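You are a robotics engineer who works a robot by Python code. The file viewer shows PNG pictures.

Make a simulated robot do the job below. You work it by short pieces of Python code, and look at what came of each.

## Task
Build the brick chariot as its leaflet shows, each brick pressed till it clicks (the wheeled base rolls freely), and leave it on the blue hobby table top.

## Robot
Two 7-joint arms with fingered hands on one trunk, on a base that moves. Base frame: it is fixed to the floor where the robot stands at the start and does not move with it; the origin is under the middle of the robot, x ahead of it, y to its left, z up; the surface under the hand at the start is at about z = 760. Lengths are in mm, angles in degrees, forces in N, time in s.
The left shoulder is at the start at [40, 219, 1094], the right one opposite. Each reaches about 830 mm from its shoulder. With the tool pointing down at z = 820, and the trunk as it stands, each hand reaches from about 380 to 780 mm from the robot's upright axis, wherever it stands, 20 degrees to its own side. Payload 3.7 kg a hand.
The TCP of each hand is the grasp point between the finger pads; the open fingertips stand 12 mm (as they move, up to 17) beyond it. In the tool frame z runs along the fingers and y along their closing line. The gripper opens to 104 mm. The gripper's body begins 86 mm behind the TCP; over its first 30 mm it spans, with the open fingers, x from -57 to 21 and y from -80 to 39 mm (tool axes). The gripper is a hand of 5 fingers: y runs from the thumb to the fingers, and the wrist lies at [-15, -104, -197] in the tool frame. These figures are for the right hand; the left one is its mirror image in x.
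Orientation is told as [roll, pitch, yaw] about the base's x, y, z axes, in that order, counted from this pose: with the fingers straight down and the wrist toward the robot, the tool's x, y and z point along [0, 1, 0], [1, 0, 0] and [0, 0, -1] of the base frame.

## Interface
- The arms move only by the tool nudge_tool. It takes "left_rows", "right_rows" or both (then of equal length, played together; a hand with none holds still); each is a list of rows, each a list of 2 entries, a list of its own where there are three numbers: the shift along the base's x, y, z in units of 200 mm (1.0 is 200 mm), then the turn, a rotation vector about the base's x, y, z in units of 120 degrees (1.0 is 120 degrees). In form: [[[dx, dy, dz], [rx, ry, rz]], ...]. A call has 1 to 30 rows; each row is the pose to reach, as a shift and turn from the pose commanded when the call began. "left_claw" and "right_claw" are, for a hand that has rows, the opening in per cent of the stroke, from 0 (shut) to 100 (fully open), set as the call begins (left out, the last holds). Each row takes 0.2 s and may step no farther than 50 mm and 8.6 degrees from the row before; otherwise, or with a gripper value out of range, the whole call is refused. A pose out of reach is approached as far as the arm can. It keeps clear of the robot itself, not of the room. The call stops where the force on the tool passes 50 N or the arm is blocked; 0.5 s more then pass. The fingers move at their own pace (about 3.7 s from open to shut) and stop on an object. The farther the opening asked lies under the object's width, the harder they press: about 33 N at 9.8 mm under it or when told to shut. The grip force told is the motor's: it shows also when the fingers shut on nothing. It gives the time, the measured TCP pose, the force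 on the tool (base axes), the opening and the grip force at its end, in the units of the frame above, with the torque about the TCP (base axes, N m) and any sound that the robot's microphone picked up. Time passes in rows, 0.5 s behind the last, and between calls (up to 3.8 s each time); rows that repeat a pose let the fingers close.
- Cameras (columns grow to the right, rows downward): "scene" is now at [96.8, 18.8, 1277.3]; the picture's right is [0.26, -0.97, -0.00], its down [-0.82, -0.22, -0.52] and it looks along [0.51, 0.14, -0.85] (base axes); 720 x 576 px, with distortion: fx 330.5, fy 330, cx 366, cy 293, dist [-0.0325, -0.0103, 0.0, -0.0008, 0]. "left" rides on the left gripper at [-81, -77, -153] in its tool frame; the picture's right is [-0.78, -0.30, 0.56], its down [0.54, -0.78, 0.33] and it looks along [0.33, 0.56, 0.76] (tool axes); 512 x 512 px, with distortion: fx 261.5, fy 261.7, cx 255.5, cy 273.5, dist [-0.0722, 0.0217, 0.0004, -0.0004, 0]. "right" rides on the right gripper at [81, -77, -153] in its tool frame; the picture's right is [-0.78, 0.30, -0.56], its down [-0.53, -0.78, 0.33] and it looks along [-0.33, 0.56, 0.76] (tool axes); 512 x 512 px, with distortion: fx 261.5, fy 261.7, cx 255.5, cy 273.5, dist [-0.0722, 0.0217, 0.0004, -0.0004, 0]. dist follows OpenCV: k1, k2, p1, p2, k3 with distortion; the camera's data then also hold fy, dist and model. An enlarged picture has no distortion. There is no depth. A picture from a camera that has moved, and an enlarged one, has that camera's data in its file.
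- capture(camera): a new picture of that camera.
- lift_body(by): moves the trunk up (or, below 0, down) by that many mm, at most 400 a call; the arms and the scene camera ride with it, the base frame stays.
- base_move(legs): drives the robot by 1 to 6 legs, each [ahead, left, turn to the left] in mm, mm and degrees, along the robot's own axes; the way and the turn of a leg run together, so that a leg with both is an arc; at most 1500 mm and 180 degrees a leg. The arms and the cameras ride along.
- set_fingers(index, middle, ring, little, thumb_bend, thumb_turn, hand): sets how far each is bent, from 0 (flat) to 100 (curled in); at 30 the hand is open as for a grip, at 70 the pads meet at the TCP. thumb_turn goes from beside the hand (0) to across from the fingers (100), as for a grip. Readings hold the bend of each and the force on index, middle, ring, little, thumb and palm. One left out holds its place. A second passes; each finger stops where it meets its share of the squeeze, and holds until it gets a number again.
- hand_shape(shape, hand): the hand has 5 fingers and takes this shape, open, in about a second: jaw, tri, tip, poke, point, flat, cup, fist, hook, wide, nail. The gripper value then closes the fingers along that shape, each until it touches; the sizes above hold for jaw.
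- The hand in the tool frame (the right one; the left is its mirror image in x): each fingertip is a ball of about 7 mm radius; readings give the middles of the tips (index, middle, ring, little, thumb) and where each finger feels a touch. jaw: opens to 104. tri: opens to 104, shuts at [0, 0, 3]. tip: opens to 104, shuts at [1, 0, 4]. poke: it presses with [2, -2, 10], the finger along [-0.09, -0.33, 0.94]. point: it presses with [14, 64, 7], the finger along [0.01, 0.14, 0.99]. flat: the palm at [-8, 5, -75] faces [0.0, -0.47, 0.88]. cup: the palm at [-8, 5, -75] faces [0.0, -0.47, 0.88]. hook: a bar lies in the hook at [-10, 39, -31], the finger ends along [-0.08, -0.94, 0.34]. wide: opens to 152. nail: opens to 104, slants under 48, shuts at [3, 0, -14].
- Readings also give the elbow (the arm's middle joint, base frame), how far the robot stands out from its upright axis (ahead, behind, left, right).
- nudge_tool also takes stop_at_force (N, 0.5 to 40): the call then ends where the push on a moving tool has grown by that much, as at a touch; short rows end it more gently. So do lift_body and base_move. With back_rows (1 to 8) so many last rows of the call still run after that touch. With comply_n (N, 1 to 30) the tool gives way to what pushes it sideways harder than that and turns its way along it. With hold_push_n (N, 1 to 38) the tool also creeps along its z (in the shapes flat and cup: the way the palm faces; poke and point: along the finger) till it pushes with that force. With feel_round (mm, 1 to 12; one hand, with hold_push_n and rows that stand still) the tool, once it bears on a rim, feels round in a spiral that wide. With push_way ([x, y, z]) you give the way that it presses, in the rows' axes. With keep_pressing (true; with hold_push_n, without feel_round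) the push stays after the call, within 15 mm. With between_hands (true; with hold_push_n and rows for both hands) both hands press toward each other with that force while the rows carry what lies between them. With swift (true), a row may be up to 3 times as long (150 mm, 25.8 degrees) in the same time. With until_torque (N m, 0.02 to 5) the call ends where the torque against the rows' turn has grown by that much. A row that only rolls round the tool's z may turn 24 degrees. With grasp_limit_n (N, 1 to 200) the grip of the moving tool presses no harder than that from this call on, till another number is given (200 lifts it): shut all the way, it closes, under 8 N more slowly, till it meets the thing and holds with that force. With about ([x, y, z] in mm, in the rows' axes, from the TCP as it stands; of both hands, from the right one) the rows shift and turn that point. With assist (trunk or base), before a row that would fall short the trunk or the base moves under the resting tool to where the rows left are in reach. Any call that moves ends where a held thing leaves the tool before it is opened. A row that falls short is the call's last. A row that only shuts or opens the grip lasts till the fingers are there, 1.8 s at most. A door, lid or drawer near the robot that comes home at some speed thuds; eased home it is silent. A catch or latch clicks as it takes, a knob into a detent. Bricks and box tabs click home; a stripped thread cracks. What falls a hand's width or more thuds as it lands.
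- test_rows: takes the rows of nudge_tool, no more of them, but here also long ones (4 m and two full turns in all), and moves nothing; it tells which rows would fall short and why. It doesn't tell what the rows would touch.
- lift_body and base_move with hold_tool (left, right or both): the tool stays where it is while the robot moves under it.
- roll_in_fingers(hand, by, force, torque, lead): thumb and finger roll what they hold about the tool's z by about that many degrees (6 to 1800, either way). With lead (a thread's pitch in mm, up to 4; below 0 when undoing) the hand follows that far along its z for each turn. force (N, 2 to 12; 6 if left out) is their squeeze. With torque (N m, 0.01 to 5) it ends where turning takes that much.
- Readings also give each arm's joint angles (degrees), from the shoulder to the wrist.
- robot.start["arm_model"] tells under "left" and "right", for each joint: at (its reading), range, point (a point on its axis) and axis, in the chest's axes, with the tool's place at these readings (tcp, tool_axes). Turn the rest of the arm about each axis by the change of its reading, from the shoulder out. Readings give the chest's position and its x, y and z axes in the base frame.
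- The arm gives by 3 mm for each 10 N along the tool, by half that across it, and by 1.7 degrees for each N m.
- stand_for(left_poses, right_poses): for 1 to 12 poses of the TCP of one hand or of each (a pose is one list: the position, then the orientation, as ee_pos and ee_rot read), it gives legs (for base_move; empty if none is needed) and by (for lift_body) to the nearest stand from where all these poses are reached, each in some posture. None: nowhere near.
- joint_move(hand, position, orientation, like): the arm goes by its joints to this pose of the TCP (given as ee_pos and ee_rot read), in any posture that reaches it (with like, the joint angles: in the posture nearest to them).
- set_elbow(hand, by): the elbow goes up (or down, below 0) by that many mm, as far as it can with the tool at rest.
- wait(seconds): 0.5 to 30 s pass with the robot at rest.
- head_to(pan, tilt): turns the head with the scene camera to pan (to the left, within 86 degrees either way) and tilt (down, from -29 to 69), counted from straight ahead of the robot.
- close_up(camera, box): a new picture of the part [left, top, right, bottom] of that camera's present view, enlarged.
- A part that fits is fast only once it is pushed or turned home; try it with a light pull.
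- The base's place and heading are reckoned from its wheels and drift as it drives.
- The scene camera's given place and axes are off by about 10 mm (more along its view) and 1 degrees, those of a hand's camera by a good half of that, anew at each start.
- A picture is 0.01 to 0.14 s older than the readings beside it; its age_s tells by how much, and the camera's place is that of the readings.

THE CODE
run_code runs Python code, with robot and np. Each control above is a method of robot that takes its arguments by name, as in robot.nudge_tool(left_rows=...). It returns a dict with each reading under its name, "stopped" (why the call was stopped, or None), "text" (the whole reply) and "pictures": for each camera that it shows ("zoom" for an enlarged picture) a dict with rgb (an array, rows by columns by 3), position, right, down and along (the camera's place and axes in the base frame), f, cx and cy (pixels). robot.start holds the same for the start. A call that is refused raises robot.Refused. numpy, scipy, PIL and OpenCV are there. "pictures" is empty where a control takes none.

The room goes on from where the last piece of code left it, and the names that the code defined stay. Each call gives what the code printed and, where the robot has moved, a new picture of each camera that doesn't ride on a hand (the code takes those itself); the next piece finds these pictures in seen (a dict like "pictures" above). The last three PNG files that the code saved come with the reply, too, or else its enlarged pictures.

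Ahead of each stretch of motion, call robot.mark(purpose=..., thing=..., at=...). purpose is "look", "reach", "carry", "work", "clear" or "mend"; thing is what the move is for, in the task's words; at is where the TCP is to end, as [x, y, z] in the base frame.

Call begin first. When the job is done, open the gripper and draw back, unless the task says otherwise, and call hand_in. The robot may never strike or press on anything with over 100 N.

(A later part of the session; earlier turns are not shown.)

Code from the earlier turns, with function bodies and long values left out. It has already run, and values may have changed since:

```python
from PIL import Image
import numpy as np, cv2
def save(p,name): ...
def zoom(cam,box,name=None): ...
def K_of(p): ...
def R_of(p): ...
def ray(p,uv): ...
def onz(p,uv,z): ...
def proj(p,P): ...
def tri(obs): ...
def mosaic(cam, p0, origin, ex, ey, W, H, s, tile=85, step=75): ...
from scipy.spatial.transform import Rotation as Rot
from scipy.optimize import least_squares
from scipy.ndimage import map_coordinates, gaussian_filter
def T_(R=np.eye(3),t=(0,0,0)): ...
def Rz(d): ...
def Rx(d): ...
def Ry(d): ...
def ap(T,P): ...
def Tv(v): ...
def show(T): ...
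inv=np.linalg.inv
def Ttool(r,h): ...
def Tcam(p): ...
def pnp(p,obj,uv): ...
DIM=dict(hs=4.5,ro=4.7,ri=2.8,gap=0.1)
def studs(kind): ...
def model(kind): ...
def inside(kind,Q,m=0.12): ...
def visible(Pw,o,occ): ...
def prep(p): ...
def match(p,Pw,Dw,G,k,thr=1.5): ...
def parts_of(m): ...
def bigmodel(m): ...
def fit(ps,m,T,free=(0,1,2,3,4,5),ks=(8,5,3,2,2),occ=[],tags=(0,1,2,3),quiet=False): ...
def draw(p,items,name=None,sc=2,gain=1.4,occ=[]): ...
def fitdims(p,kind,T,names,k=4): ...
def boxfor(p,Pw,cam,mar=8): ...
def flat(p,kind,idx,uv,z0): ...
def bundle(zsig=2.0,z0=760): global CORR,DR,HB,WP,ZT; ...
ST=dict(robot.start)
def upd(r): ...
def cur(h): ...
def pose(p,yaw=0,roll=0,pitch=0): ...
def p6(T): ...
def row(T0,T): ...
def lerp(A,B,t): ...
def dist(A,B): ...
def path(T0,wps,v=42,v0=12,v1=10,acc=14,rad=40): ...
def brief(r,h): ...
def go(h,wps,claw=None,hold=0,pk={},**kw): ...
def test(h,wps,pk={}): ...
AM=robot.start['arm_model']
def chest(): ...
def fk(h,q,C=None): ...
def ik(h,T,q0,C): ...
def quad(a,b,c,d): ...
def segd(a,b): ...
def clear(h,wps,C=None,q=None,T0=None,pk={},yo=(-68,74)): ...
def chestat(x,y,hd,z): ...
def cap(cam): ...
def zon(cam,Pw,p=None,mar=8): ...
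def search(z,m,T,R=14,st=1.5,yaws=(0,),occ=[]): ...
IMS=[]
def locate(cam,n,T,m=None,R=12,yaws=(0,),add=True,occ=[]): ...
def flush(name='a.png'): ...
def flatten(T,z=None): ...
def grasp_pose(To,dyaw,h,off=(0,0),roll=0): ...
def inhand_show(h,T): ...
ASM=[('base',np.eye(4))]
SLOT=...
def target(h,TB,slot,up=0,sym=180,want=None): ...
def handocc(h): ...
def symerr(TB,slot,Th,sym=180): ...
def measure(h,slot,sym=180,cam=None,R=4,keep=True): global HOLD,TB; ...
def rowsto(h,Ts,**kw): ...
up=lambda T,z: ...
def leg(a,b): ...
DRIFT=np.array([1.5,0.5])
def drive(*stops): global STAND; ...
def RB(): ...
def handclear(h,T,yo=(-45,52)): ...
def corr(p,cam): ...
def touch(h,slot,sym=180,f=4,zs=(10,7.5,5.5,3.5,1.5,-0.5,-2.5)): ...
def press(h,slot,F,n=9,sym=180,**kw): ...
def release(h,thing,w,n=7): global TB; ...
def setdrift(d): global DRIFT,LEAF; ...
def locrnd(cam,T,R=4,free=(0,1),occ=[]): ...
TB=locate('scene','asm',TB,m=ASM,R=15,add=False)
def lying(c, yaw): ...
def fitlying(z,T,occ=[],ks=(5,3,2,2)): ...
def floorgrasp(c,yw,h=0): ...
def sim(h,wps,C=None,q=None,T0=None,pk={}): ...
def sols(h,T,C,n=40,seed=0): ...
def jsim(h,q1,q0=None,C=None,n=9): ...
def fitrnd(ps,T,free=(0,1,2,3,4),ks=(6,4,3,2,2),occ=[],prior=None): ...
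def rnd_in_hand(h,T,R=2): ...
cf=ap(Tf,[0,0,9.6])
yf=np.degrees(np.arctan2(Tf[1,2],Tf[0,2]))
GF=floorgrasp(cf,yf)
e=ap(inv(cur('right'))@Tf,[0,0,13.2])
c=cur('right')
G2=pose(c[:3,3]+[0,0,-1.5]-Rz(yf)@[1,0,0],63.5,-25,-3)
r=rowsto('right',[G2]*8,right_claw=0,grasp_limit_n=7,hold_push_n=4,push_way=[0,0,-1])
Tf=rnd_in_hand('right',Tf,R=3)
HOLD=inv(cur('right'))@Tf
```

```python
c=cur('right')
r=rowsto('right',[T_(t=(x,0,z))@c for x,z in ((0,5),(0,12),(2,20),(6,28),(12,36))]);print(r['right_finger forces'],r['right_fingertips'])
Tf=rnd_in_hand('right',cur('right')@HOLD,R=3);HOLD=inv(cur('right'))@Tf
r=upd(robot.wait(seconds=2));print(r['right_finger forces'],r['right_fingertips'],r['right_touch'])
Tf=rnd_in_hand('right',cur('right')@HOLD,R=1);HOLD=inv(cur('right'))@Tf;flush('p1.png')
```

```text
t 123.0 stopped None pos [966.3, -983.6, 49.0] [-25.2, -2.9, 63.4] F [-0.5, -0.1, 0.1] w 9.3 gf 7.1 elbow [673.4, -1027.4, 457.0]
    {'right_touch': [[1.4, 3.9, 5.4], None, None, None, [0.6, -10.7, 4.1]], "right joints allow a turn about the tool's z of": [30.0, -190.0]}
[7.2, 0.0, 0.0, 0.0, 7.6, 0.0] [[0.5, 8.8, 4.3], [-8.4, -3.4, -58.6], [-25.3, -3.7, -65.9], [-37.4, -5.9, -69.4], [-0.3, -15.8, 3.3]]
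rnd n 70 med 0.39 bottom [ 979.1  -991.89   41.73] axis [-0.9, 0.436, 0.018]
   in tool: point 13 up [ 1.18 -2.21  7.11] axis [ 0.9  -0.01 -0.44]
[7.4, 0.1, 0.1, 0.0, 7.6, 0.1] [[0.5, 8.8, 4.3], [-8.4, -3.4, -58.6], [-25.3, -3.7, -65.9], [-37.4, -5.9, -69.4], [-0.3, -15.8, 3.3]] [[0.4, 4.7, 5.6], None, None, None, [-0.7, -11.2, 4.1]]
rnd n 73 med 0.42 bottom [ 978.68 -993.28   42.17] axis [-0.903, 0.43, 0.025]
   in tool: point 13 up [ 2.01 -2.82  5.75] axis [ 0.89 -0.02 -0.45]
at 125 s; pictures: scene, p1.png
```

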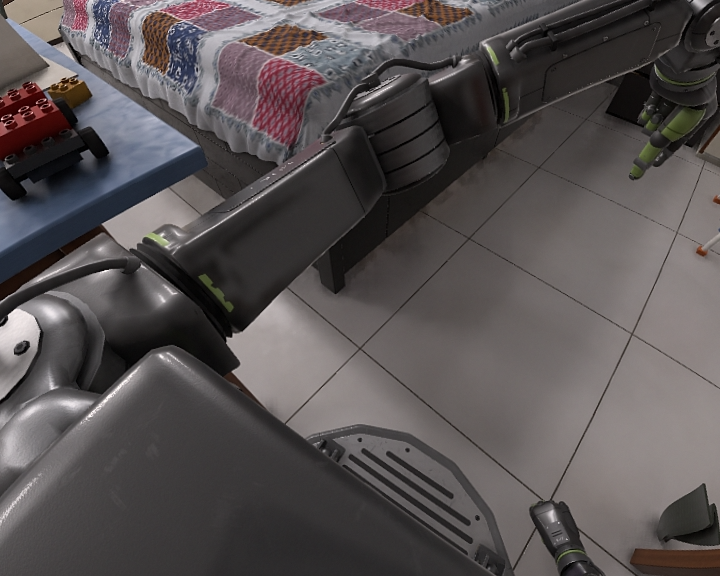

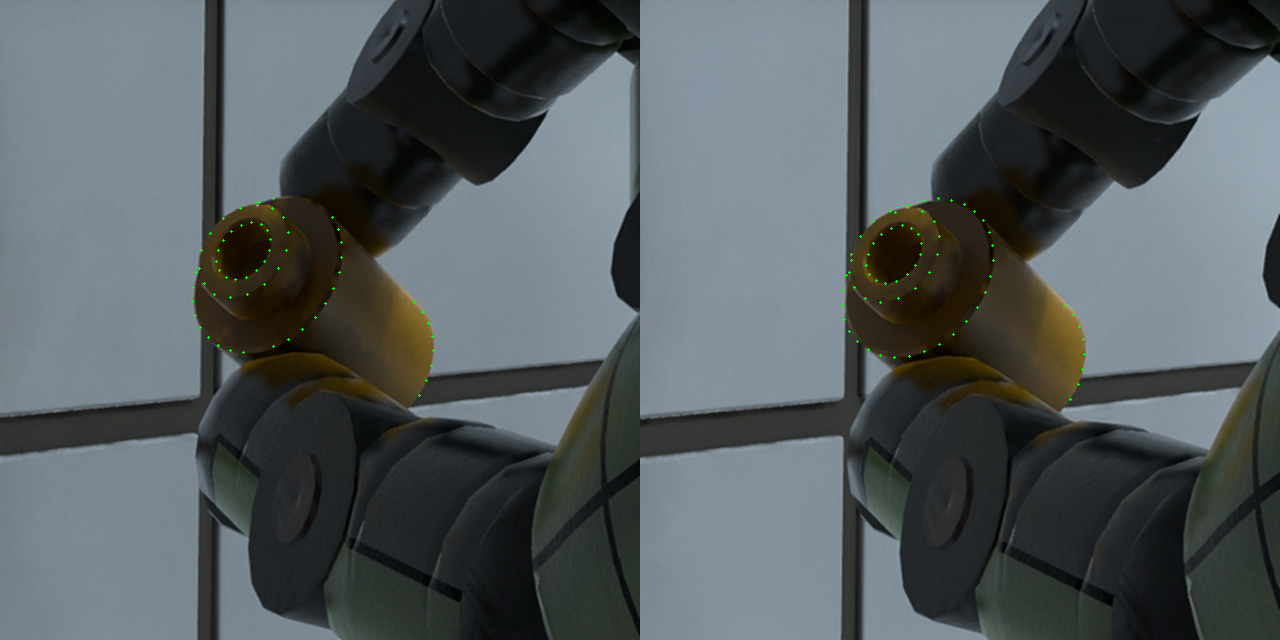

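```python
HOLD[:3,3]+=np.array([-0.3,0.2,0.5])
robot.mark(purpose='mend',thing='dropped yellow round brick',at=[665,-300,806])
r=upd(robot.lift_body(by=385));brief(r,'right');print(r['stands out'])
assert r['stopped'] is None
Tf=rnd_in_hand('right',cur('right')@HOLD,R=1)
setdrift((6,-3))
r=drive((150,-665,10),(12,-475,30));brief(r,'right')
Tf=rnd_in_hand('right',cur('right')@HOLD,R=1)
TB=locate('scene','asm',TB,m=ASM,R=18,yaws=(-1,0,1),add=False)
Tw=locate('scene','white',WP['white'],R=18,add=False);setdrift((Tw[:3,3]-WP['white'][:3,3])[:2]);print(DRIFT);flush('p1.png')
```

```text
t 130.2 stopped None pos [968.3, -983.7, 432.4] [-25.3, -3.1, 63.4] F [-0.3, 0.3, -0.1] w 8.7 gf 7.1 elbow [670.8, -1024.4, 841.5]
    {'right_touch': [[2.7, 3.7, 5.3], None, None, None, [2.1, -10.5, 3.9]]}
[681.0, 351.0, 279.0, 395.0]
rnd n 70 med 0.42 bottom [ 979.9  -992.04  424.77] axis [-0.876, 0.48, 0.035]
   in tool: point 13 up [ 2.18 -2.16  6.78] axis [ 0.89  0.04 -0.46]
leg [-440.  164.] -0.4 table leg clearance 79
leg [-65. 227.] 20 table leg clearance 23
t 135.0 None [3.6, -473.7, 29.1] None
t 135.0 stopped None pos [419.6, -585.0, 432.6] [-25.3, -3.0, 82.3] F [0.2, -0.4, -0.3] w 8.3 gf 7.9 elbow [151.8, -717.0, 841.2]
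    {'right_touch': [[2.3, 4.0, 4.8], None, None, None, [1.6, -10.2, 4.7]]}
rnd n 70 med 0.34 bottom [ 433.62 -588.81  425.32] axis [-0.991, 0.131, 0.028]
   in tool: point 13 up [ 1.82 -2.3   6.66] axis [ 0.89 -0.   -0.45]
scene asm fit [ 685.62 -238.58  782.46   -0.03    0.11   -0.2 ] n 1417 med 0.19
scene white fit [ 510.03 -284.13  760.23   -0.07   -0.01  -24.91] n 661 med 0.20
[-1.67 -1.33]
at 135 s; pictures: scene
```

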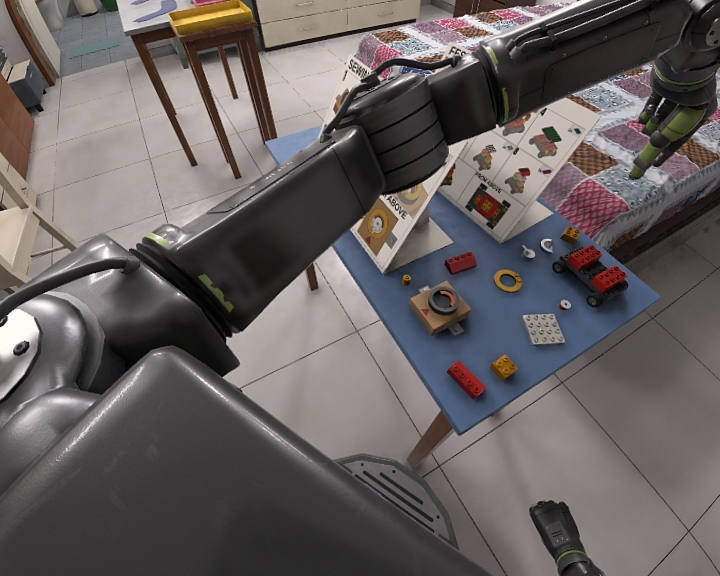

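```python
S6=cap('scene');print('chair leg',onz(S6,(78,250),0),'side table',onz(S6,[(236,178),(193,168)],0))
SLOT['rn1']=('rnd',T_(t=(-24,-56,9.6)));SLOT['rn2']=('rnd',T_(t=(24,-56,9.6)))
HOLD=inv(cur('right'))@Tf;TB=flatten(TB,782)
def rnd_target(h,TB,slot,Rn,upz=0):
    B=TB@SLOT[slot][1];a=Rn@HOLD[:3,2];v=np.cross(a,B[:3,2]);R=Rot.from_rotvec(v/np.linalg.norm(v)*np.arcsin(np.linalg.norm(v))).as_matrix()@Rn
    return T_(R,B[:3,3]+[0,0,upz]-R@HOLD[:3,3])
G=rnd_target('right',TB,'rn1',pose((0,0,0),0,63)[:3,:3],16);print(p6(G))
c=cur('right')
for wr in ([pose((560,-560,650),40,10),pose((620,-470,880),8,55),T_(t=(0,-15,35))@G,G],
           [pose((560,-560,650),20,-10),pose((620,-470,880),0,50),T_(t=(0,-15,35))@G,G],
           [pose((560,-560,650),60,30),pose((620,-470,880),10,60),T_(t=(0,-15,35))@G,G]):
    qr=sim('right',wr,pk=dict(rad=70));test('right',wr+[up(G,-25)],pk=dict(rad=70))
    G1=pose((333,-60,778),20);q2=clear('right',[T_(t=(0,-30,60))@G,pose((400,-150,880),20),up(G1,60),G1],q=qr,yo=(-40,46))
    G2=pose(ap(TB,(24,-56,27.6)),0);clear('right',[up(G1,60),pose((400,-150,880),20),up(G2,60),up(G2,-8)],q=q2,yo=(-40,46))
def point_pose(h,tip,yaw,pitch):
    T=pose((0,0,0),yaw,0,-pitch);T[:3,3]=np.array(tip)-T[:3,:3]@[-14 if h=='left' else 14,64,7];return T
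for yw in (-20,-10,0):
    GL=point_pose('left',ap(TB,(0,32,28.8)),yw,25);print(p6(GL));clear('left',[up(GL,100),GL]);test('left',[up(GL,100),up(GL,-8)])
```

```text
chair leg [-799.75 1420.62    0.  ] side table [[ 157.99 1606.89    0.  ]
 [ -71.58 1858.42    0.  ]]
[663.7269153585505, -301.25117823965036, 822.1913386803404, 63.09383971455714, 0.09016866163978278, 7.383968923651465e-05]
right ik 6.9 elbow min [ 150. -759.  844.] max [ 287. -451.  939.] end [ 269. -455.  932.] wrist [ 559. -484.  898.] q [  40.  -23.   54.   74. -157.   59.  172.]
23 rows: every row is in reach
right fingertips at the last pose, as now bent (base frame): [[671.0, -298.0, 797.0], [659.0, -358.0, 816.0], [658.0, -371.0, 805.0], [656.0, -381.0, 796.0], [646.0, -299.0, 796.0]]
{'fing': 4, 'thumb': 22, 'body': 5, 'cam': 116, 'upper': 376, 'fore': 198, 'ik': -198} q [  16.  -23.  -13.   72. -164.   44.  172.] elbow [ 169. -489.  878.] wrist [ 361. -268.  874.]
{'fing': 9, 'thumb': 28, 'body': 11, 'cam': 99, 'upper': 427, 'fore': 198, 'ik': -195} q [  71.    5.    5.    2. -164.   37.  172.] elbow [ 427. -524. 1070.] wrist [ 678. -411.  968.]
right ik 28.3 elbow min [ 110. -737.  836.] max [ 277. -451.  939.] end [ 269. -455.  932.] wrist [ 559. -484.  898.] q [  40.  -23.   54.   74. -157.   59.  172.]
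25 rows: every row is in reach
right fingertips at the last pose, as now bent (base frame): [[671.0, -298.0, 797.0], [659.0, -358.0, 816.0], [658.0, -371.0, 805.0], [656.0, -381.0, 796.0], [646.0, -299.0, 796.0]]
{'fing': 4, 'thumb': 22, 'body': 5, 'cam': 116, 'upper': 376, 'fore': 198, 'ik': -198} q [  16.  -23.  -13.   72. -164.   44.  172.] elbow [ 169. -489.  878.] wrist [ 361. -268.  874.]
{'fing': 9, 'thumb': 28, 'body': 11, 'cam': 99, 'upper': 427, 'fore': 198, 'ik': -195} q [  71.    5.    5.    2. -164.   37.  172.] elbow [ 427. -524. 1070.] wrist [ 678. -411.  968.]
right ik 0.1 elbow min [ 153. -861.  845.] max [ 433. -717. 1075.] end [ 426. -717. 1018.] wrist [ 559. -484.  898.] q [ 57.  42. -85.  74. -23. -13. 172.]
24 rows: every row is in reach
right fingertips at the last pose, as now bent (base frame): [[671.0, -298.0, 797.0], [659.0, -358.0, 816.0], [658.0, -371.0, 805.0], [656.0, -381.0, 796.0], [646.0, -299.0, 796.0]]
{'fing': 4, 'thumb': 22, 'body': 5, 'cam': 116, 'upper': 334, 'fore': 136, 'ik': -5} q [ 63. -23. -90.  51.  26. -80.  90.] elbow [ 298. -401. 1022.] wrist [ 242. -117.  975.]
{'fing': 6, 'thumb': 24, 'body': 7, 'cam': 98, 'upper': 335, 'fore': 141, 'ik': 0} q [ 71.  11. -76.  38.  37. -62.  67.] elbow [ 427. -537. 1052.] wrist [ 605. -310.  999.]
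[633.2401120400614, -172.57083266945352, 790.0965857578517, 0.0, -24.999999999999996, -20.0]
{'fing': 78, 'thumb': 67, 'body': 29, 'cam': 163, 'upper': 185, 'fore': 32, 'ik': 0} q [ 60.  -5. -39.  20.  90. -33. -70.] elbow [ 198. -164. 1008.] wrist [471. -98. 925.]
10 rows: every row is in reach
left fingertips at the last pose, as now bent (base frame): [[657.0, -183.0, 791.0], [613.0, -157.0, 823.0], [612.0, -140.0, 830.0], [613.0, -127.0, 835.0], [609.0, -165.0, 768.0]]
[628.1325946479287, -182.20351700054488, 790.0965857578517, 7.951386703658792e-16, -24.999999999999996, -9.999999999999998]
{'fing': 90, 'thumb': 88, 'body': 50, 'cam': 198, 'upper': 185, 'fore': 64, 'ik': 0} q [ 57.   4. -64.  42.  67. -19. -17.] elbow [ 169. -129.  988.] wrist [ 455. -136.  925.]
10 rows: every row is in reach
left fingertips at the last pose, as now bent (base frame): [[654.0, -188.0, 791.0], [605.0, -170.0, 823.0], [602.0, -153.0, 830.0], [600.0, -141.0, 835.0], [603.0, -179.0, 768.0]]
[624.7753700016466, -192.57677029966888, 790.0965857578517, 0.0, -24.999999999999996, 0.0]
{'fing': 102, 'thumb': 107, 'body': 67, 'cam': 226, 'upper': 186, 'fore': 99, 'ik': 0} q [ 55.   4. -65.  51.  22. -24.  31.] elbow [ 161. -132.  975.] wrist [ 447. -178.  925.]
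10 rows: every row is in reach
left fingertips at the last pose, as now bent (base frame): [[651.0, -194.0, 791.0], [600.0, -185.0, 823.0], [594.0, -169.0, 830.0], [590.0, -157.0, 835.0], [600.0, -194.0, 768.0]]
at 135 s; pictures: scene
```

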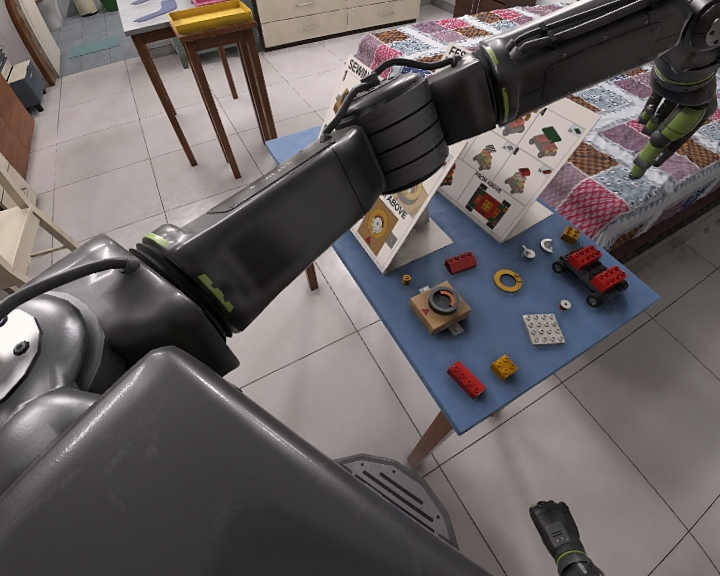

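```python
def table_of(h,T,C=None,j3s=(-100,-75,-50,-25,0,25)):
    C=chest() if C is None else C;lo,hi=np.array(AM[h]['range']).T
    for j3 in j3s:
        best=None
        for w in ((-90,40,-60),(60,40,100),(0,60,0)):
            def res(x):
                q=np.r_[x[:2],j3,x[2:]];F,_=fk(h,q,C);return np.r_[F[:3,3]-T[:3,3],np.degrees(Rot.from_matrix(F[:3,:3]@T[:3,:3].T).as_rotvec())*4]
            s=least_squares(res,np.r_[45,15,60,w],bounds=([-66,-60,2,-400,0,-400],[170,147,144,400,150,400]))
            if best is None or s.cost<best.cost: best=s
        q=np.r_[best.x[:2],j3,best.x[2:]];q[[4,6]]=(q[[4,6]]+180)%360-180
        print('   ',q.round(),'or',((q[4]%360)-180).round(),-q[5].round(),((q[6]%360)-180).round(),'elbow',fk(h,q,C)[1][3].round(),'err',round(np.sqrt(2*best.cost)))
for n,T in (('lean',G),('r1',G1),('far',G2)): print(n);table_of('right',T)
print(ST['right_joint angles'])
```

```text
lean
    [  66.   41. -100.   74.  143.   17.   15.] or -37.0 -17.0 -165.0 elbow [ 440. -708. 1046.] err 0
    [ 51.  41. -75.  74. 171.  12. -28.] or -9.0 -12.0 152.0 elbow [ 416. -719.  999.] err 0
    [  38.   35.  -50.   74. -150.   15.  -85.] or 30.0 -15.0 95.0 elbow [ 383. -713.  950.] err 0
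    [  28.   24.  -25.   74. -135.   24. -121.] or 45.0 -24.0 59.0 elbow [ 341. -680.  903.] err 0
    [  24.    8.    0.   74. -136.   37. -146.] or 44.0 -37.0 34.0 elbow [ 297. -614.  874.] err 0
    [  28.   -9.   25.   74. -144.   50. -167.] or 36.0 -50.0 13.0 elbow [ 270. -531.  884.] err 0
r1
    [  68.  -25. -100.   48. -142.   77.  -86.] or 38.0 -77.0 94.0 elbow [ 297. -389. 1047.] err 0
    [  54.  -26.  -75.   48. -171.   82.  -99.] or 9.0 -82.0 81.0 elbow [ 269. -401.  994.] err 0
    [  41.  -32.  -50.   48.  160.   81. -113.] or -20.0 -81.0 67.0 elbow [ 217. -402.  964.] err 0
    [  31.  -42.  -25.   48.  133.   73. -125.] or -47.0 -73.0 55.0 elbow [ 158. -391.  965.] err 0
    [  28.  -53.    0.   48.  108.   63. -131.] or -72.0 -63.0 49.0 elbow [ 115. -375.  994.] err 0
    [  35.  -60.   25.   43.   89.   55. -130.] or -91.0 -55.0 50.0 elbow [ 111. -358. 1027.] err 7
far
    [  79.   11. -100.   39. -124.   58. -107.] or 56.0 -58.0 73.0 elbow [ 437. -536. 1088.] err 0
    [  71.   11.  -75.   39. -144.   64. -114.] or 36.0 -64.0 66.0 elbow [ 428. -539. 1053.] err 0
    [  64.    7.  -50.   39. -164.   68. -122.] or 16.0 -68.0 58.0 elbow [ 411. -530. 1023.] err 0
    [  58.    1.  -25.   39.  175.   69. -132.] or -5.0 -69.0 48.0 elbow [ 389. -508. 1002.] err 0
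    [  57.   -7.    0.   39.  154.   66. -141.] or -26.0 -66.0 39.0 elbow [ 365. -479.  996.] err 0
    [  58.  -16.   25.   39.  133.   61. -149.] or -47.0 -61.0 31.0 elbow [ 346. -448. 1007.] err 0
[-9.5, 11.4, 5.9, 49.2, -79.8, 29.8, 30.6]
at 135 s; pictures: none, as the robot has not moved
```

```python
MID=T_(t=(-30,-130,70))@G
q1,e=ik('right',MID,np.array([33,40,-35,90,50,-30,70.]),chest());print(q1.round(),e);jsim('right',q1,n=11)
sim('right',[T_(t=(0,-15,30))@G,up(G,-25)],q=q1)
robot.mark(purpose='reach',thing='wheeled base, to hold it down',at=[628,-182,790])
r=upd(robot.hand_shape(shape='point',hand='left'));print(r['left_fingertips'])
GL=point_pose('left',ap(TB,(0,32,28.8)),-10,25);print(ap(GL,r['left_fingertips']))
TBl=locate('left','asm',TB,m=ASM,R=5,add=False);flush('p1.png')
```

```text
[ 17.  54. -25.  99.  52. -23.  76.] 0.004892689424753476
  tcp [ 417. -587.  434.] wrist [ 331. -690.  613.] elbow [ 150. -720.  842.] cam [ 268. -650.  533.]
  tcp [ 499. -580.  486.] wrist [ 381. -686.  643.] elbow [ 174. -732.  847.] cam [ 334. -624.  567.]
  tcp [ 566. -571.  544.] wrist [ 424. -680.  678.] elbow [ 197. -743.  853.] cam [ 392. -600.  612.]
  tcp [ 618. -560.  604.] wrist [ 460. -673.  716.] elbow [ 219. -755.  861.] cam [ 440. -577.  667.]
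  tcp [ 656. -547.  661.] wrist [ 489. -664.  755.] elbow [ 240. -766.  872.] cam [ 478. -559.  727.]
  tcp [ 680. -532.  714.] wrist [ 511. -654.  794.] elbow [ 260. -777.  884.] cam [ 507. -546.  789.]
  tcp [ 693. -514.  762.] wrist [ 526. -645.  833.] elbow [ 278. -788.  899.] cam [ 526. -537.  850.]
  tcp [ 694. -493.  804.] wrist [ 535. -636.  871.] elbow [ 295. -799.  915.] cam [ 540. -533.  907.]
  tcp [ 684. -472.  839.] wrist [ 538. -627.  906.] elbow [ 310. -810.  932.] cam [ 549. -531.  957.]
  tcp [ 664. -451.  868.] wrist [ 536. -620.  939.] elbow [ 322. -821.  951.] cam [ 554. -531. 1000.]
  tcp [ 634. -431.  892.] wrist [ 529. -614.  968.] elbow [ 332. -831.  971.] cam [ 557. -531. 1034.]
right ik 0.0 elbow min [ 335. -821.  919.] max [ 358. -692.  964.] end [ 358. -692.  919.] wrist [ 559. -484.  873.] q [ 32.  29. -37.  69.  45. -15.  68.]
[[-14.3, 64.2, -2.5], [10.2, -8.2, -53.1], [24.7, -11.8, -56.0], [38.2, -10.3, -62.1], [-18.3, 33.1, -26.8]]
[[ 681.91 -206.21  819.49]
 [ 600.48 -166.97  834.76]
 [ 598.58 -151.91  835.86]
 [ 599.73 -138.41  842.03]
 [ 643.34 -203.47  828.37]]
left asm fit [ 685.66 -237.91  782.5    -0.01    0.06   -0.21] n 1485 med 0.27
at 137 s; pictures: scene, p1.png
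```

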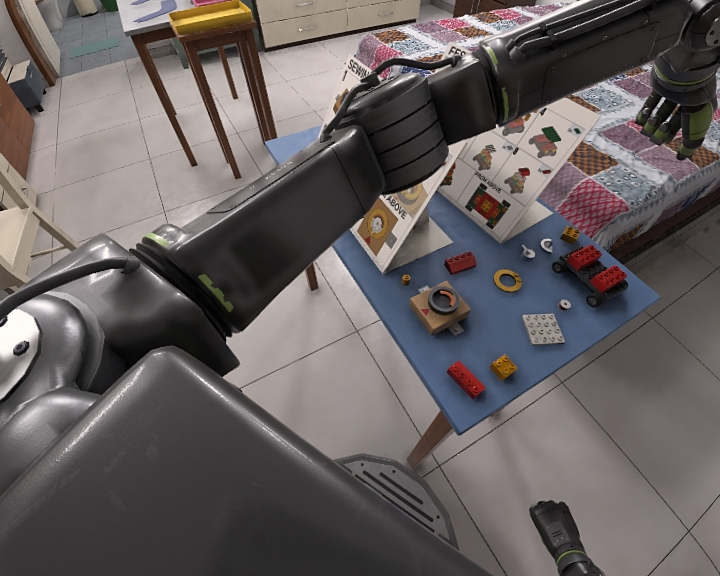

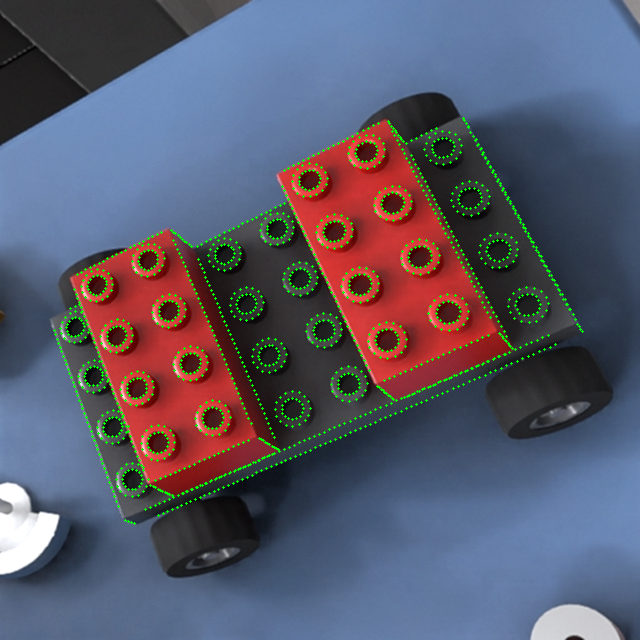

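```python
def point_pose(h,ball,yaw,pitch):
    T=pose((0,0,0),yaw,0,-pitch);T[:3,3]=np.array(ball)-T[:3,:3]@[-14.3 if h=='left' else 14.3,64,-2.5];return T
TBl=flatten(TBl,782);GL=point_pose('left',ap(TBl,(0,32,36.5)),-10,25)
wp=[up(GL,120),up(GL,14)];clear('left',wp)
r=go('left',wp)
TBl=locate('left','asm',TBl,m=ASM,R=5,add=False);flush('p1.png')
print('ball in base',ap(inv(TBl)@cur('left'),[-14.3,64,-2.5]),r['left_joint angles'])
```

```text
{'fing': 91, 'thumb': 87, 'body': 51, 'cam': 198, 'upper': 185, 'fore': 65, 'ik': 0} q [ 58.   4. -63.  43.  65. -20. -15.] elbow [ 171. -128.  993.] wrist [ 459. -136.  938.]
t 139.1 stopped None pos [631.2, -182.0, 803.3] [-0.3, -25.1, -10.0] F [-1.1, 1.0, -0.4] w 96.0 gf 0.1 elbow [167.9, -121.1, 987.8]
    {'right_touch': [[2.2, 4.8, 6.1], None, None, None, [1.2, -10.6, 3.2]], "left joints allow a turn about the tool's z of": [0.0, 0.0]}
left asm fit [ 686.64 -240.    781.92   -0.02    0.     -0.21] n 1212 med 0.36
ball in base [-2.05 34.04 50.87] [57.5, 5.2, -62.7, 45.4, 62.3, -20.6, -12.4]
at 139 s; pictures: scene, p1.png
```

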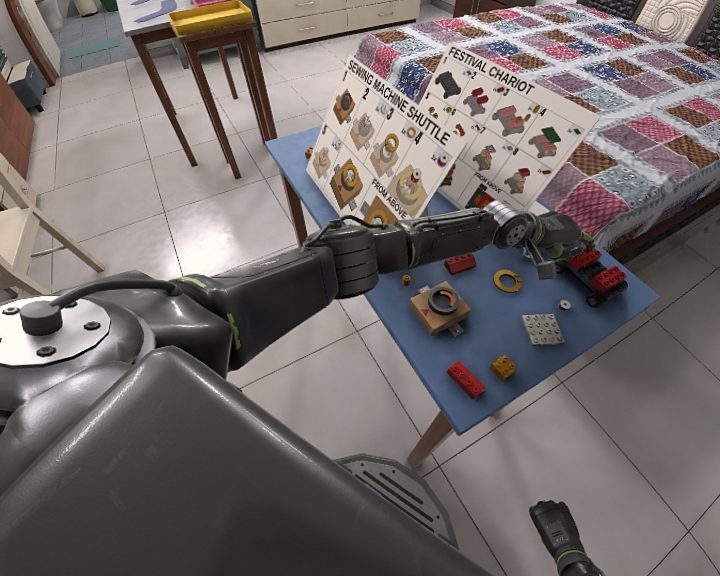

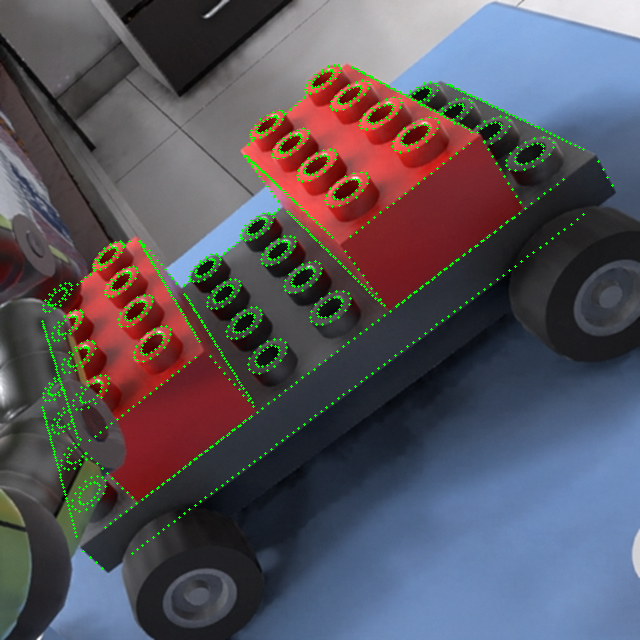

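```python
GL=point_pose('left',ap(TBl,(0,32,36.5)),-10,25)
robot.mark(purpose='work',thing='wheeled base, held down',at=GL[:3,3].tolist())
r=rowsto('left',[up(GL,z) for z in (10,6.5,3.5,1,-1,-3,-5)],stop_at_force=2.5)
r=rowsto('left',[cur('left')]*4,hold_push_n=6,push_way=[0,0,-1],keep_pressing=True)
TBl=locate('left','asm',TBl,m=ASM,R=4,add=False);print('ball in base',ap(inv(TBl)@cur('left'),[-14.3,64,-2.5]))
TB=locate('scene','asm',TB,m=ASM,R=4,add=False)
robot.mark(purpose='carry',thing='yellow round brick',at=up(G,-16)[:3,3].tolist())
P6=p6(MID);r=upd(robot.joint_move(hand='right',position=P6[:3],orientation=P6[3:],like=q1.tolist()));brief(r,'right');print(r['right_joint angles'],r['left_force'])
Tf=rnd_in_hand('right',cur('right')@HOLD,R=2)
TB=locate('right','asm',TB,m=ASM,R=5,add=False,occ=handocc('right'));flush('p1.png')
```

```text
t 140.8 stopped stopped in row 6 (left hand): the force on the tool changed by as much as was asked; the commanded pose now lies on the row's line, as far along as the tool got pos [631.3, -184.8, 790.3] [0.3, -25.4, -10.2] F [-0.1, 0.1, 1.9] w 0.0 gf 0.1 elbow [170.1, -133.9, 987.3]
    {'left_touch': [[-17.4, 66.8, 5.8], None, None, None, None], 'right_touch': [[2.1, 5.6, 5.4], None, None, None, [1.0, -10.1, 3.8]], "left joints allow a turn about the tool's z of": [0.0, 0.0], 'stopped in row 6 (left hand)': "the force on the tool changed by as much as was asked; the commanded pose now lies on the row's line, as far along as the tool got"}
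t 142.1 stopped None pos [633.1, -185.7, 788.8] [0.1, -25.9, -10.2] F [-2.5, 0.2, 4.5] w 0.0 gf 0.1 elbow [168.9, -132.4, 984.5]
    {'left_mean force': [-1.3, 0.07, 3.18], 'left_still pressing with': 6, 'left_touch': [[-16.5, 67.7, 3.9], None, None, None, None], 'right_mean force': [0.07, -0.1, 0.2], 'right_touch': [[2.6, 4.8, 6.1], None, None, None, [2.5, -11.1, 3.5]], "left joints allow a turn about the tool's z of": [0.0, 0.0]}
left asm fit [ 686.27 -241.94  781.67   -0.01   -0.01   -0.14] n 1185 med 0.35
ball in base [-0.18 32.15 37.32]
scene asm fit [ 685.46 -240.44  782.38    0.06    0.13   -0.15] n 1344 med 0.23
Traceback (most recent call last):
  File "code69", line 9, in <module>
    P6=p6(MID);r=upd(robot.joint_move(hand='right',position=P6[:3],orientation=P6[3:],like=q1.tolist()));brief(r,'right');print(r['right_joint angles'],r['left_force'])
                     ~~~~~~~~~~~~~~~~^^^^^^^^^^^^^^^^^^^^^^^^^^^^^^^^^^^^^^^^^^^^^^^^^^^^^^^^^^^^^^^^^^
Refused: it found no way there; nothing moved
at 142 s; pictures: scene, 380_zoom.png, 382_zoom.png
```

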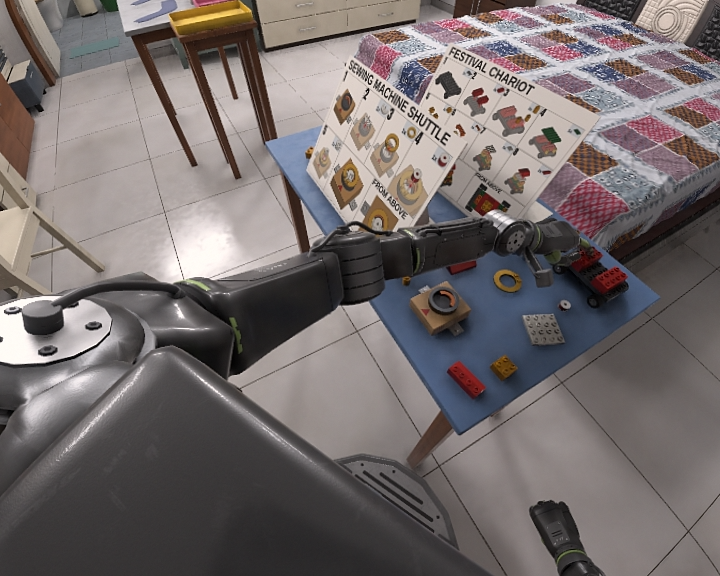

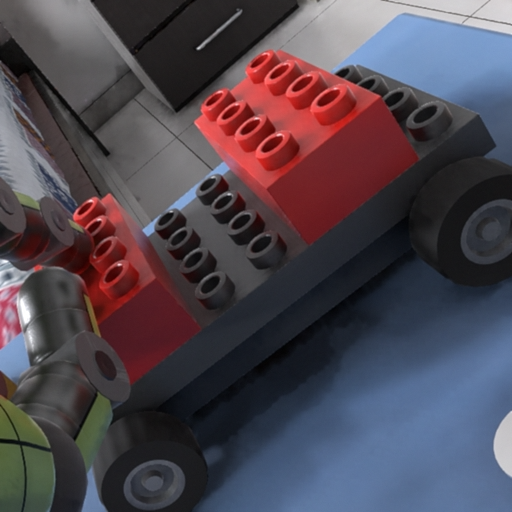

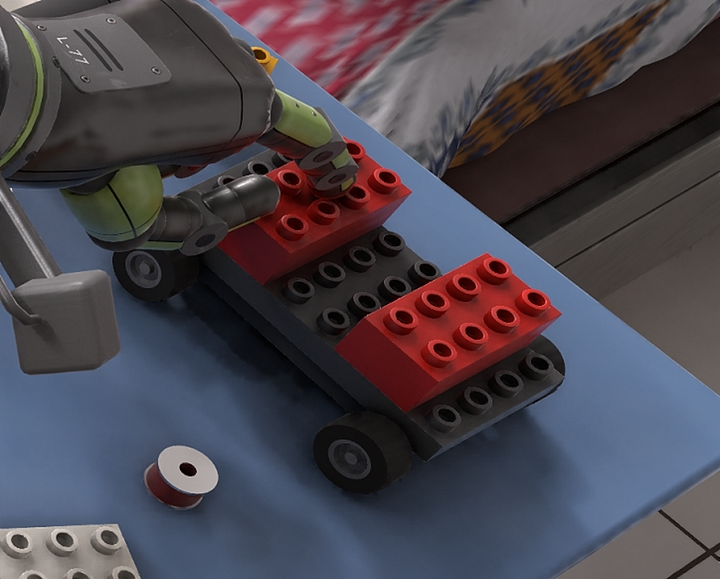

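```python
IMS.clear();Tf=rnd_in_hand('right',cur('right')@HOLD,R=2);flush('p1.png')
q0=np.array(ST['right_joint angles'],float);C=chest()
E=cur('right')@inv(fk('right',q0,C)[0])
wr=[E@fk('right',q0*(1-s)+q1*s,C)[0] for s in (.2,.4,.6,.8)]+[T_(t=(0,-90,55))@G,T_(t=(0,-12,20))@G]
sim('right',wr,pk=dict(rad=70));t=test('right',wr+[up(G,-25)],pk=dict(rad=70))
```

```text
rnd n 69 med 0.39 bottom [ 433.61 -588.45  424.61] axis [-0.987, 0.154, 0.035]
   in tool: point 13 up [ 2.23 -1.67  7.64] axis [ 0.89  0.02 -0.46]
right ik 0.0 elbow min [ 152. -826.  843.] max [ 407. -718. 1025.] end [ 407. -735.  994.] wrist [ 559. -496.  918.] q [ 48.  43. -67.  78.  11. -13. 128.]
24 rows: every row is in reach
right fingertips at the last pose, as now bent (base frame): [[672.0, -297.0, 797.0], [660.0, -358.0, 817.0], [659.0, -371.0, 805.0], [657.0, -381.0, 796.0], [647.0, -299.0, 797.0]]
at 142 s; pictures: scene, p1.png
```

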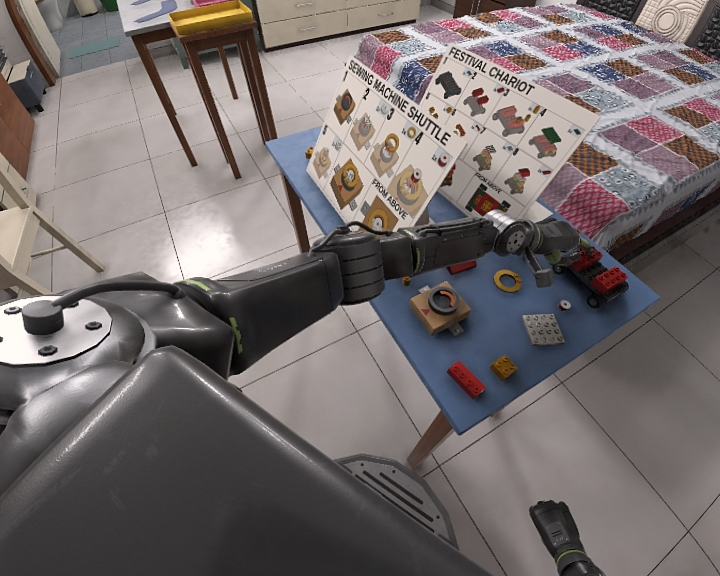

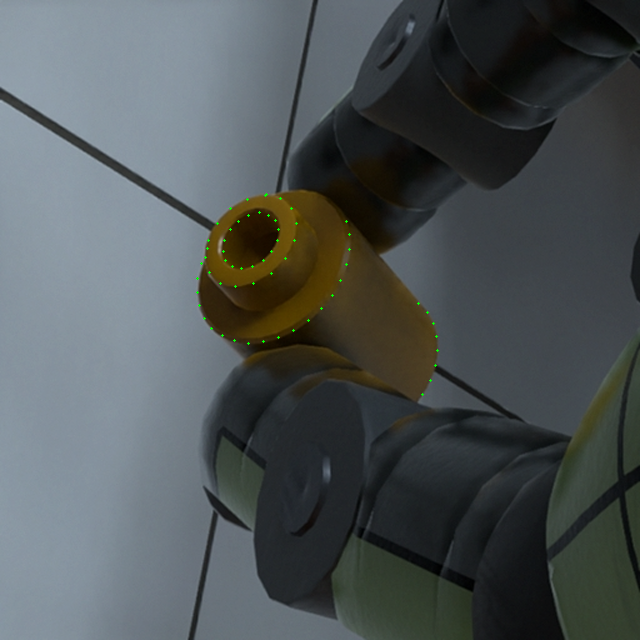

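```python
robot.mark(purpose='carry',thing='yellow round brick',at=up(G,-16)[:3,3].tolist())
wr[-1]=T_(t=(0,-6,6))@G
r=go('right',wr,pk=dict(rad=70));print(r['right_joint angles'],r['left_force'])
def moved(p,D):
    q=dict(p);T=D@Tcam(p);q['position']=T[:3,3];q['right'],q['down'],q['along']=T[:3,0],T[:3,1],T[:3,2];return q
def measure_rnd(slot,others=('left','scene')):
    global TB,HOLD
    Th=rnd_in_hand('right',cur('right')@HOLD,R=2);oc=handocc('right')
    TB=locate('right','asm',TB,m=ASM,R=4,add=False,occ=oc+[('rnd',Th)]);IMS.pop()
    print('  one view',(inv(TB@SLOT[slot][1])@Th)[:3,3])
    V=[zon('right',ap(Th,model('rnd')[0]))]
    for cam in others:
        To=locate(cam,'asm',TB,m=ASM,R=4,add=False,occ=oc+[('rnd',Th)]);IMS.pop();D=TB@inv(To)
        V.append(moved(zon(cam,ap(inv(D)@Th,model('rnd')[0])),D))
    oa=oc+[(k,TB@Tl) for k,Tl in ASM]
    Th=fitrnd(V,Th,ks=(9,6,4,3,2),occ=oa);IMS.pop()
    for v in V:
        im=draw(v,[('rnd',Th)],sc=1.25,gain=1.3,occ=oa);IMS.append(cv2.resize(im,(int(640*im.shape[1]/im.shape[0]),640)))
    HOLD=inv(cur('right'))@Th;E=inv(TB@SLOT[slot][1])@Th;print('  round vs slot',E[:3,3],'tilt deg',np.degrees(E[:2,2]));return E
E=measure_rnd('rn1');flush('p1.png')
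```

```text
t 147.4 stopped None pos [662.4, -310.0, 828.3] [62.9, 0.1, 0.1] F [0.5, -0.4, 0.4] w 7.5 gf 6.2 elbow [409.0, -733.3, 989.4]
    {'left_still pressing with': 6, 'left_touch': [[-17.5, 66.0, 4.1], None, None, None, None], 'right_touch': [[1.1, 5.3, 5.2], None, None, None, [0.7, -11.1, 4.1]], "right joints allow a turn about the tool's z of": [120.0, -70.0]}
[46.7, 42.1, -67.2, 77.1, 4.6, -12.8, 133.2] [-0.7, 0.1, 6.0]
rnd n 68 med 0.35 bottom [ 659.89 -303.72  814.33] axis [0.014, 0.01, 1.0]
   in tool: point 13 up [ 2.23 -2.31  6.06] axis [ 0.89  0.01 -0.45]
right asm fit [ 686.01 -240.58  782.76    0.22   -0.09   -0.3 ] n 929 med 0.32
  one view [-1.73 -7.15 22.25]
left asm fit [ 686.26 -240.52  782.48    0.07   -0.02   -0.27] n 1183 med 0.35
scene asm fit [ 685.65 -239.34  782.33    0.1     0.13   -0.15] n 1209 med 0.25
rnd n 215 med 0.61 bottom [ 659.63 -304.04  814.16] axis [0.029, 0.033, 0.999]
  round vs slot [-1.99 -7.48 22.09] tilt deg [1.76 2.14]
at 147 s; pictures: scene
```

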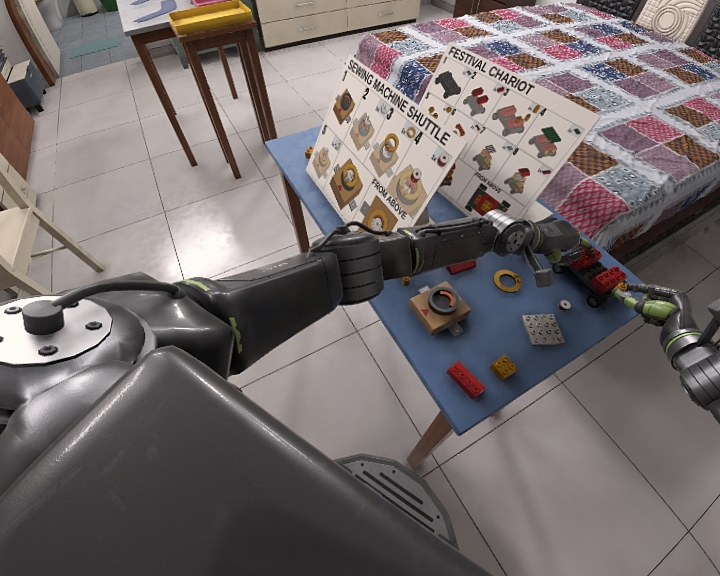

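View /workdir/runs/start0/p1.png

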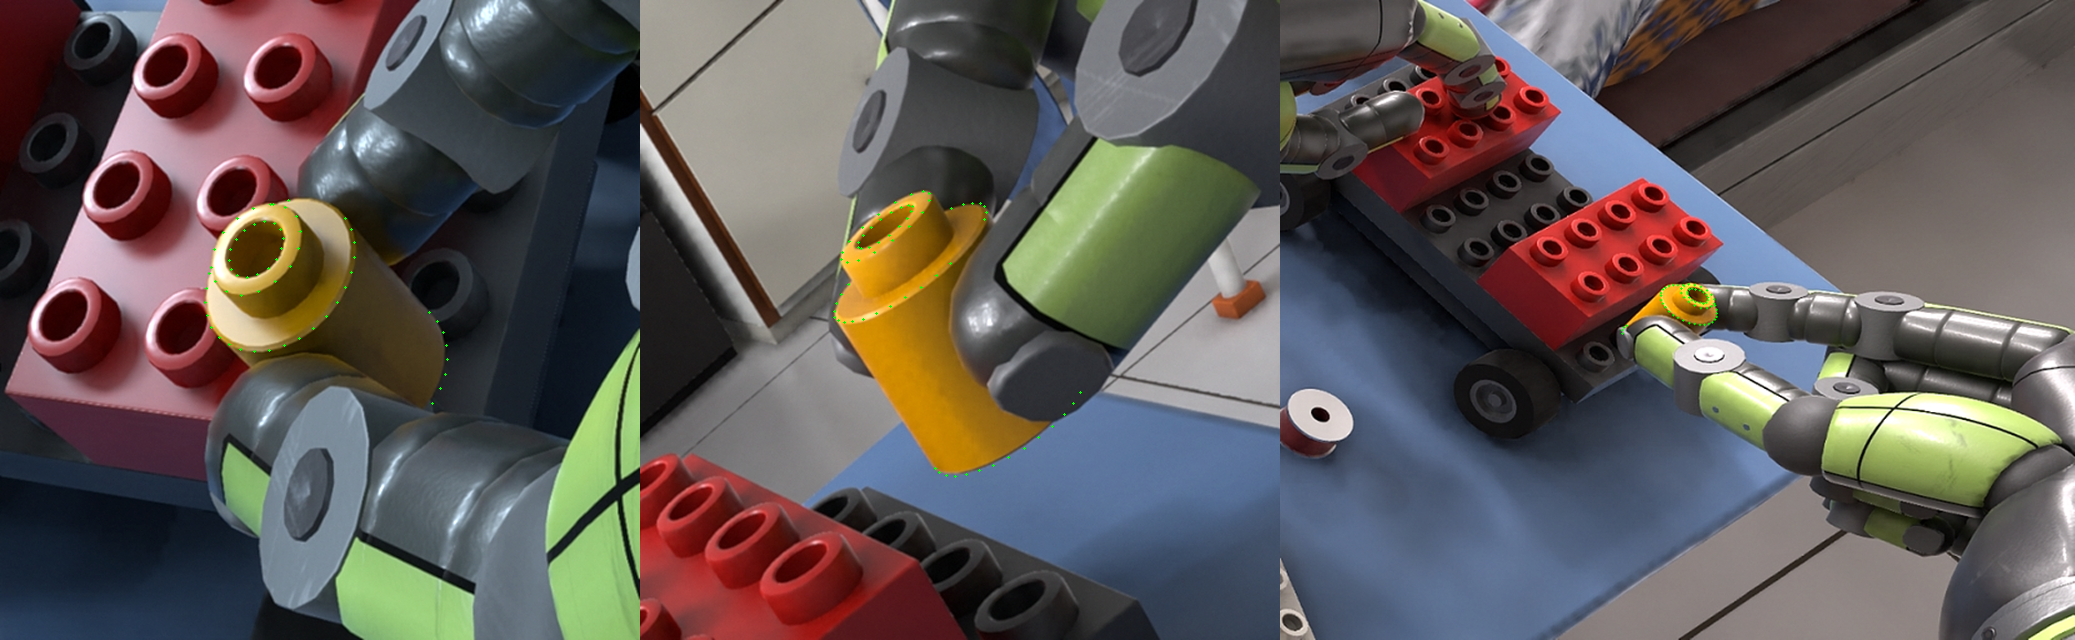

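```python
G=rnd_target('right',flatten(TB),'rn1',cur('right')[:3,:3]);Rn=lerp(cur('right'),G,0.7)[:3,:3]
def rnd_at(slot,off,Rn=None):
    Rn=cur('right')[:3,:3] if Rn is None else Rn;return T_(Rn,ap(TB@SLOT[slot][1],off)-Rn@HOLD[:3,3])
r=go('right',[rnd_at('rn1',(0,-3.5,13),Rn),rnd_at('rn1',(0,-1.2,7.5),Rn)],pk=dict(v=7,v0=6,v1=3,acc=2,rad=3))
E=measure_rnd('rn1',others=('left',));flush('p1.png')
```

```text
t 149.5 stopped None pos [663.6, -302.7, 813.1] [64.3, -1.2, 0.2] F [-0.1, 0.1, 0.8] w 7.2 gf 7.3 elbow [397.0, -719.6, 968.0]
    {'left_still pressing with': 6, 'left_touch': [[-18.0, 67.3, 4.4], None, None, None, None], 'right_touch': [[1.1, 3.8, 4.9], None, None, None, [0.3, -11.7, 4.1]], "right joints allow a turn about the tool's z of": [110.0, -60.0]}
rnd n 74 med 0.31 bottom [ 661.98 -296.24  798.91] axis [-0.073, -0.011, 0.997]
   in tool: point 13 up [ 1.87 -2.58  6.12] axis [ 0.89 -0.05 -0.44]
right asm fit [ 686.05 -240.55  781.23    0.27   -0.16   -0.18] n 952 med 0.35
  one view [0.15 0.32 8.4 ]
left asm fit [ 686.44 -240.46  782.18    0.21   -0.03   -0.22] n 1096 med 0.38
rnd n 131 med 0.47 bottom [ 662.16 -295.99  798.54] axis [-0.071, -0.006, 0.997]
  round vs slot [0.33 0.56 8.03] tilt deg [-3.88 -0.1 ]
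at 150 s; pictures: scene, p1.png
```

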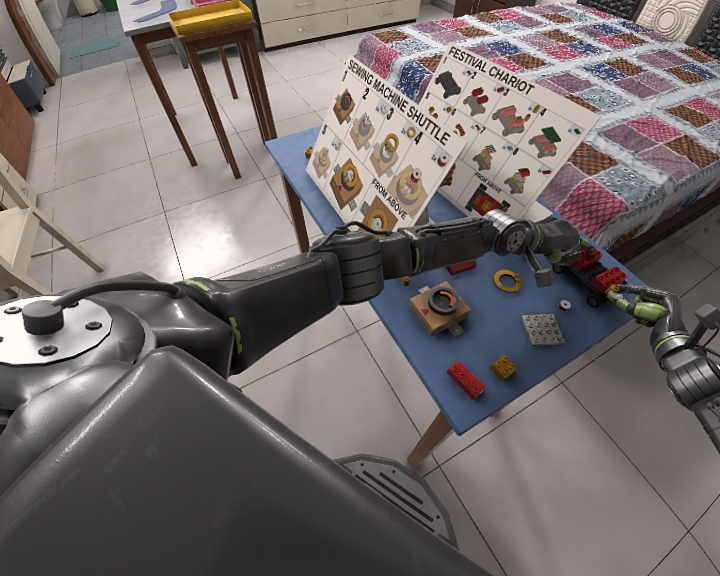

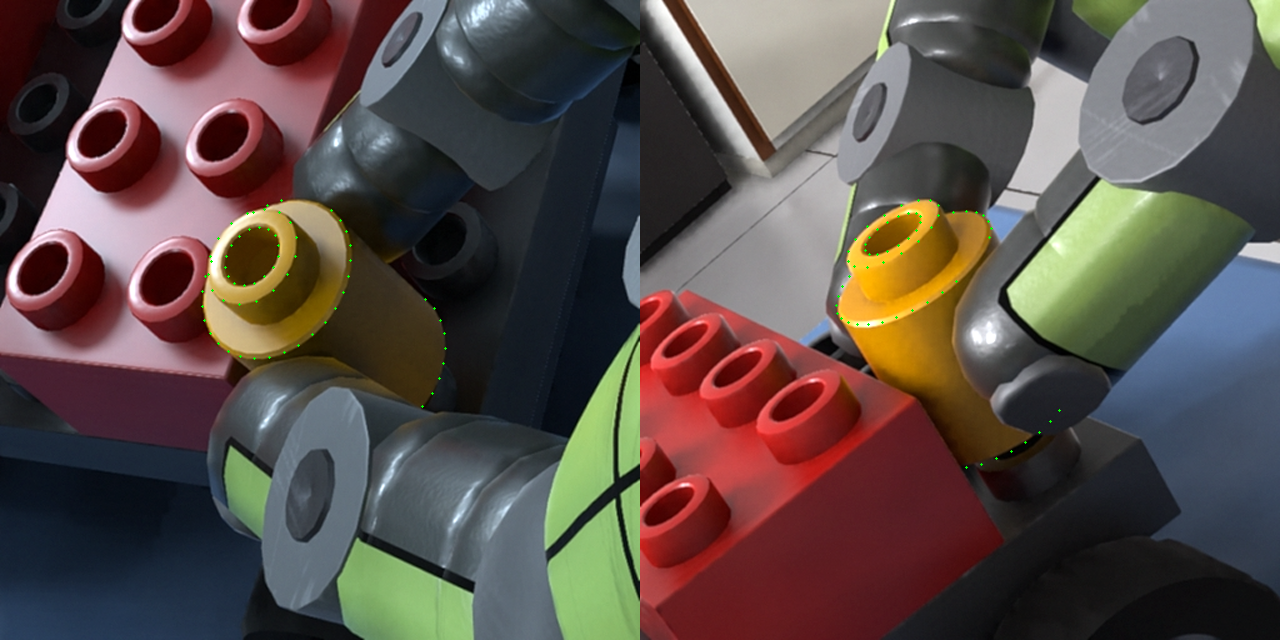

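```python
Th=cur('right')@HOLD;oa=[(k,TB@Tl) for k,Tl in ASM]
tp=np.array(ST['right_fingertips']);oc=[('ball',np.r_[ap(cur('right'),tp[4]+d),rr]) for d,rr in (((0,0,0),7.5),((0,-5,-8),8),((0,-9,-15),10))]
To=locate('left','asm',TB,m=ASM,R=4,add=False,occ=handocc('right')+[('rnd',Th)]);IMS.clear();D=TB@inv(To)
V=[zon('right',ap(Th,model('rnd')[0])),moved(zon('left',ap(inv(D)@Th,model('rnd')[0])),D)]
T0=T_(Rz(0),ap(Th,[0,0,21])-[0,0,21])
for v in ([V[0]],[V[1]],V):
    T=fitrnd(v,T0,ks=(12,9,6,4,3,2),occ=oa+oc);E=inv(TB@SLOT['rn1'][1])@T;print(E[:3,3],np.degrees(E[:2,2]))
ims=[]
for v in V:
    im=draw(v,[('rnd',T)],sc=3,gain=1.3,occ=oa+oc);u=(proj(v,ap(T,[0,0,11]))[0]*3).astype(int);ims.append(im[u[1]-430:u[1]+430,u[0]-430:u[0]+430])
Image.fromarray(np.hstack(ims)).save('p1.png')
```

```text
left asm fit [ 686.51 -240.47  782.15    0.19   -0.05   -0.24] n 1096 med 0.38
rnd n 80 med 0.42 bottom [ 662.04 -296.11  798.7 ] axis [-0.07, -0.008, 0.998]
[0.21 0.44 8.19] [-3.84 -0.2 ]
rnd n 67 med 0.38 bottom [ 660.88 -296.05  799.08] axis [-0.07, 0.015, 0.997]
[-0.95  0.51  8.57] [-3.86  1.14]
rnd n 148 med 0.52 bottom [ 662.11 -296.04  798.55] axis [-0.07, -0.006, 0.998]
[0.28 0.52 8.04] [-3.85 -0.07]
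at 150 s; pictures: p1.png
```

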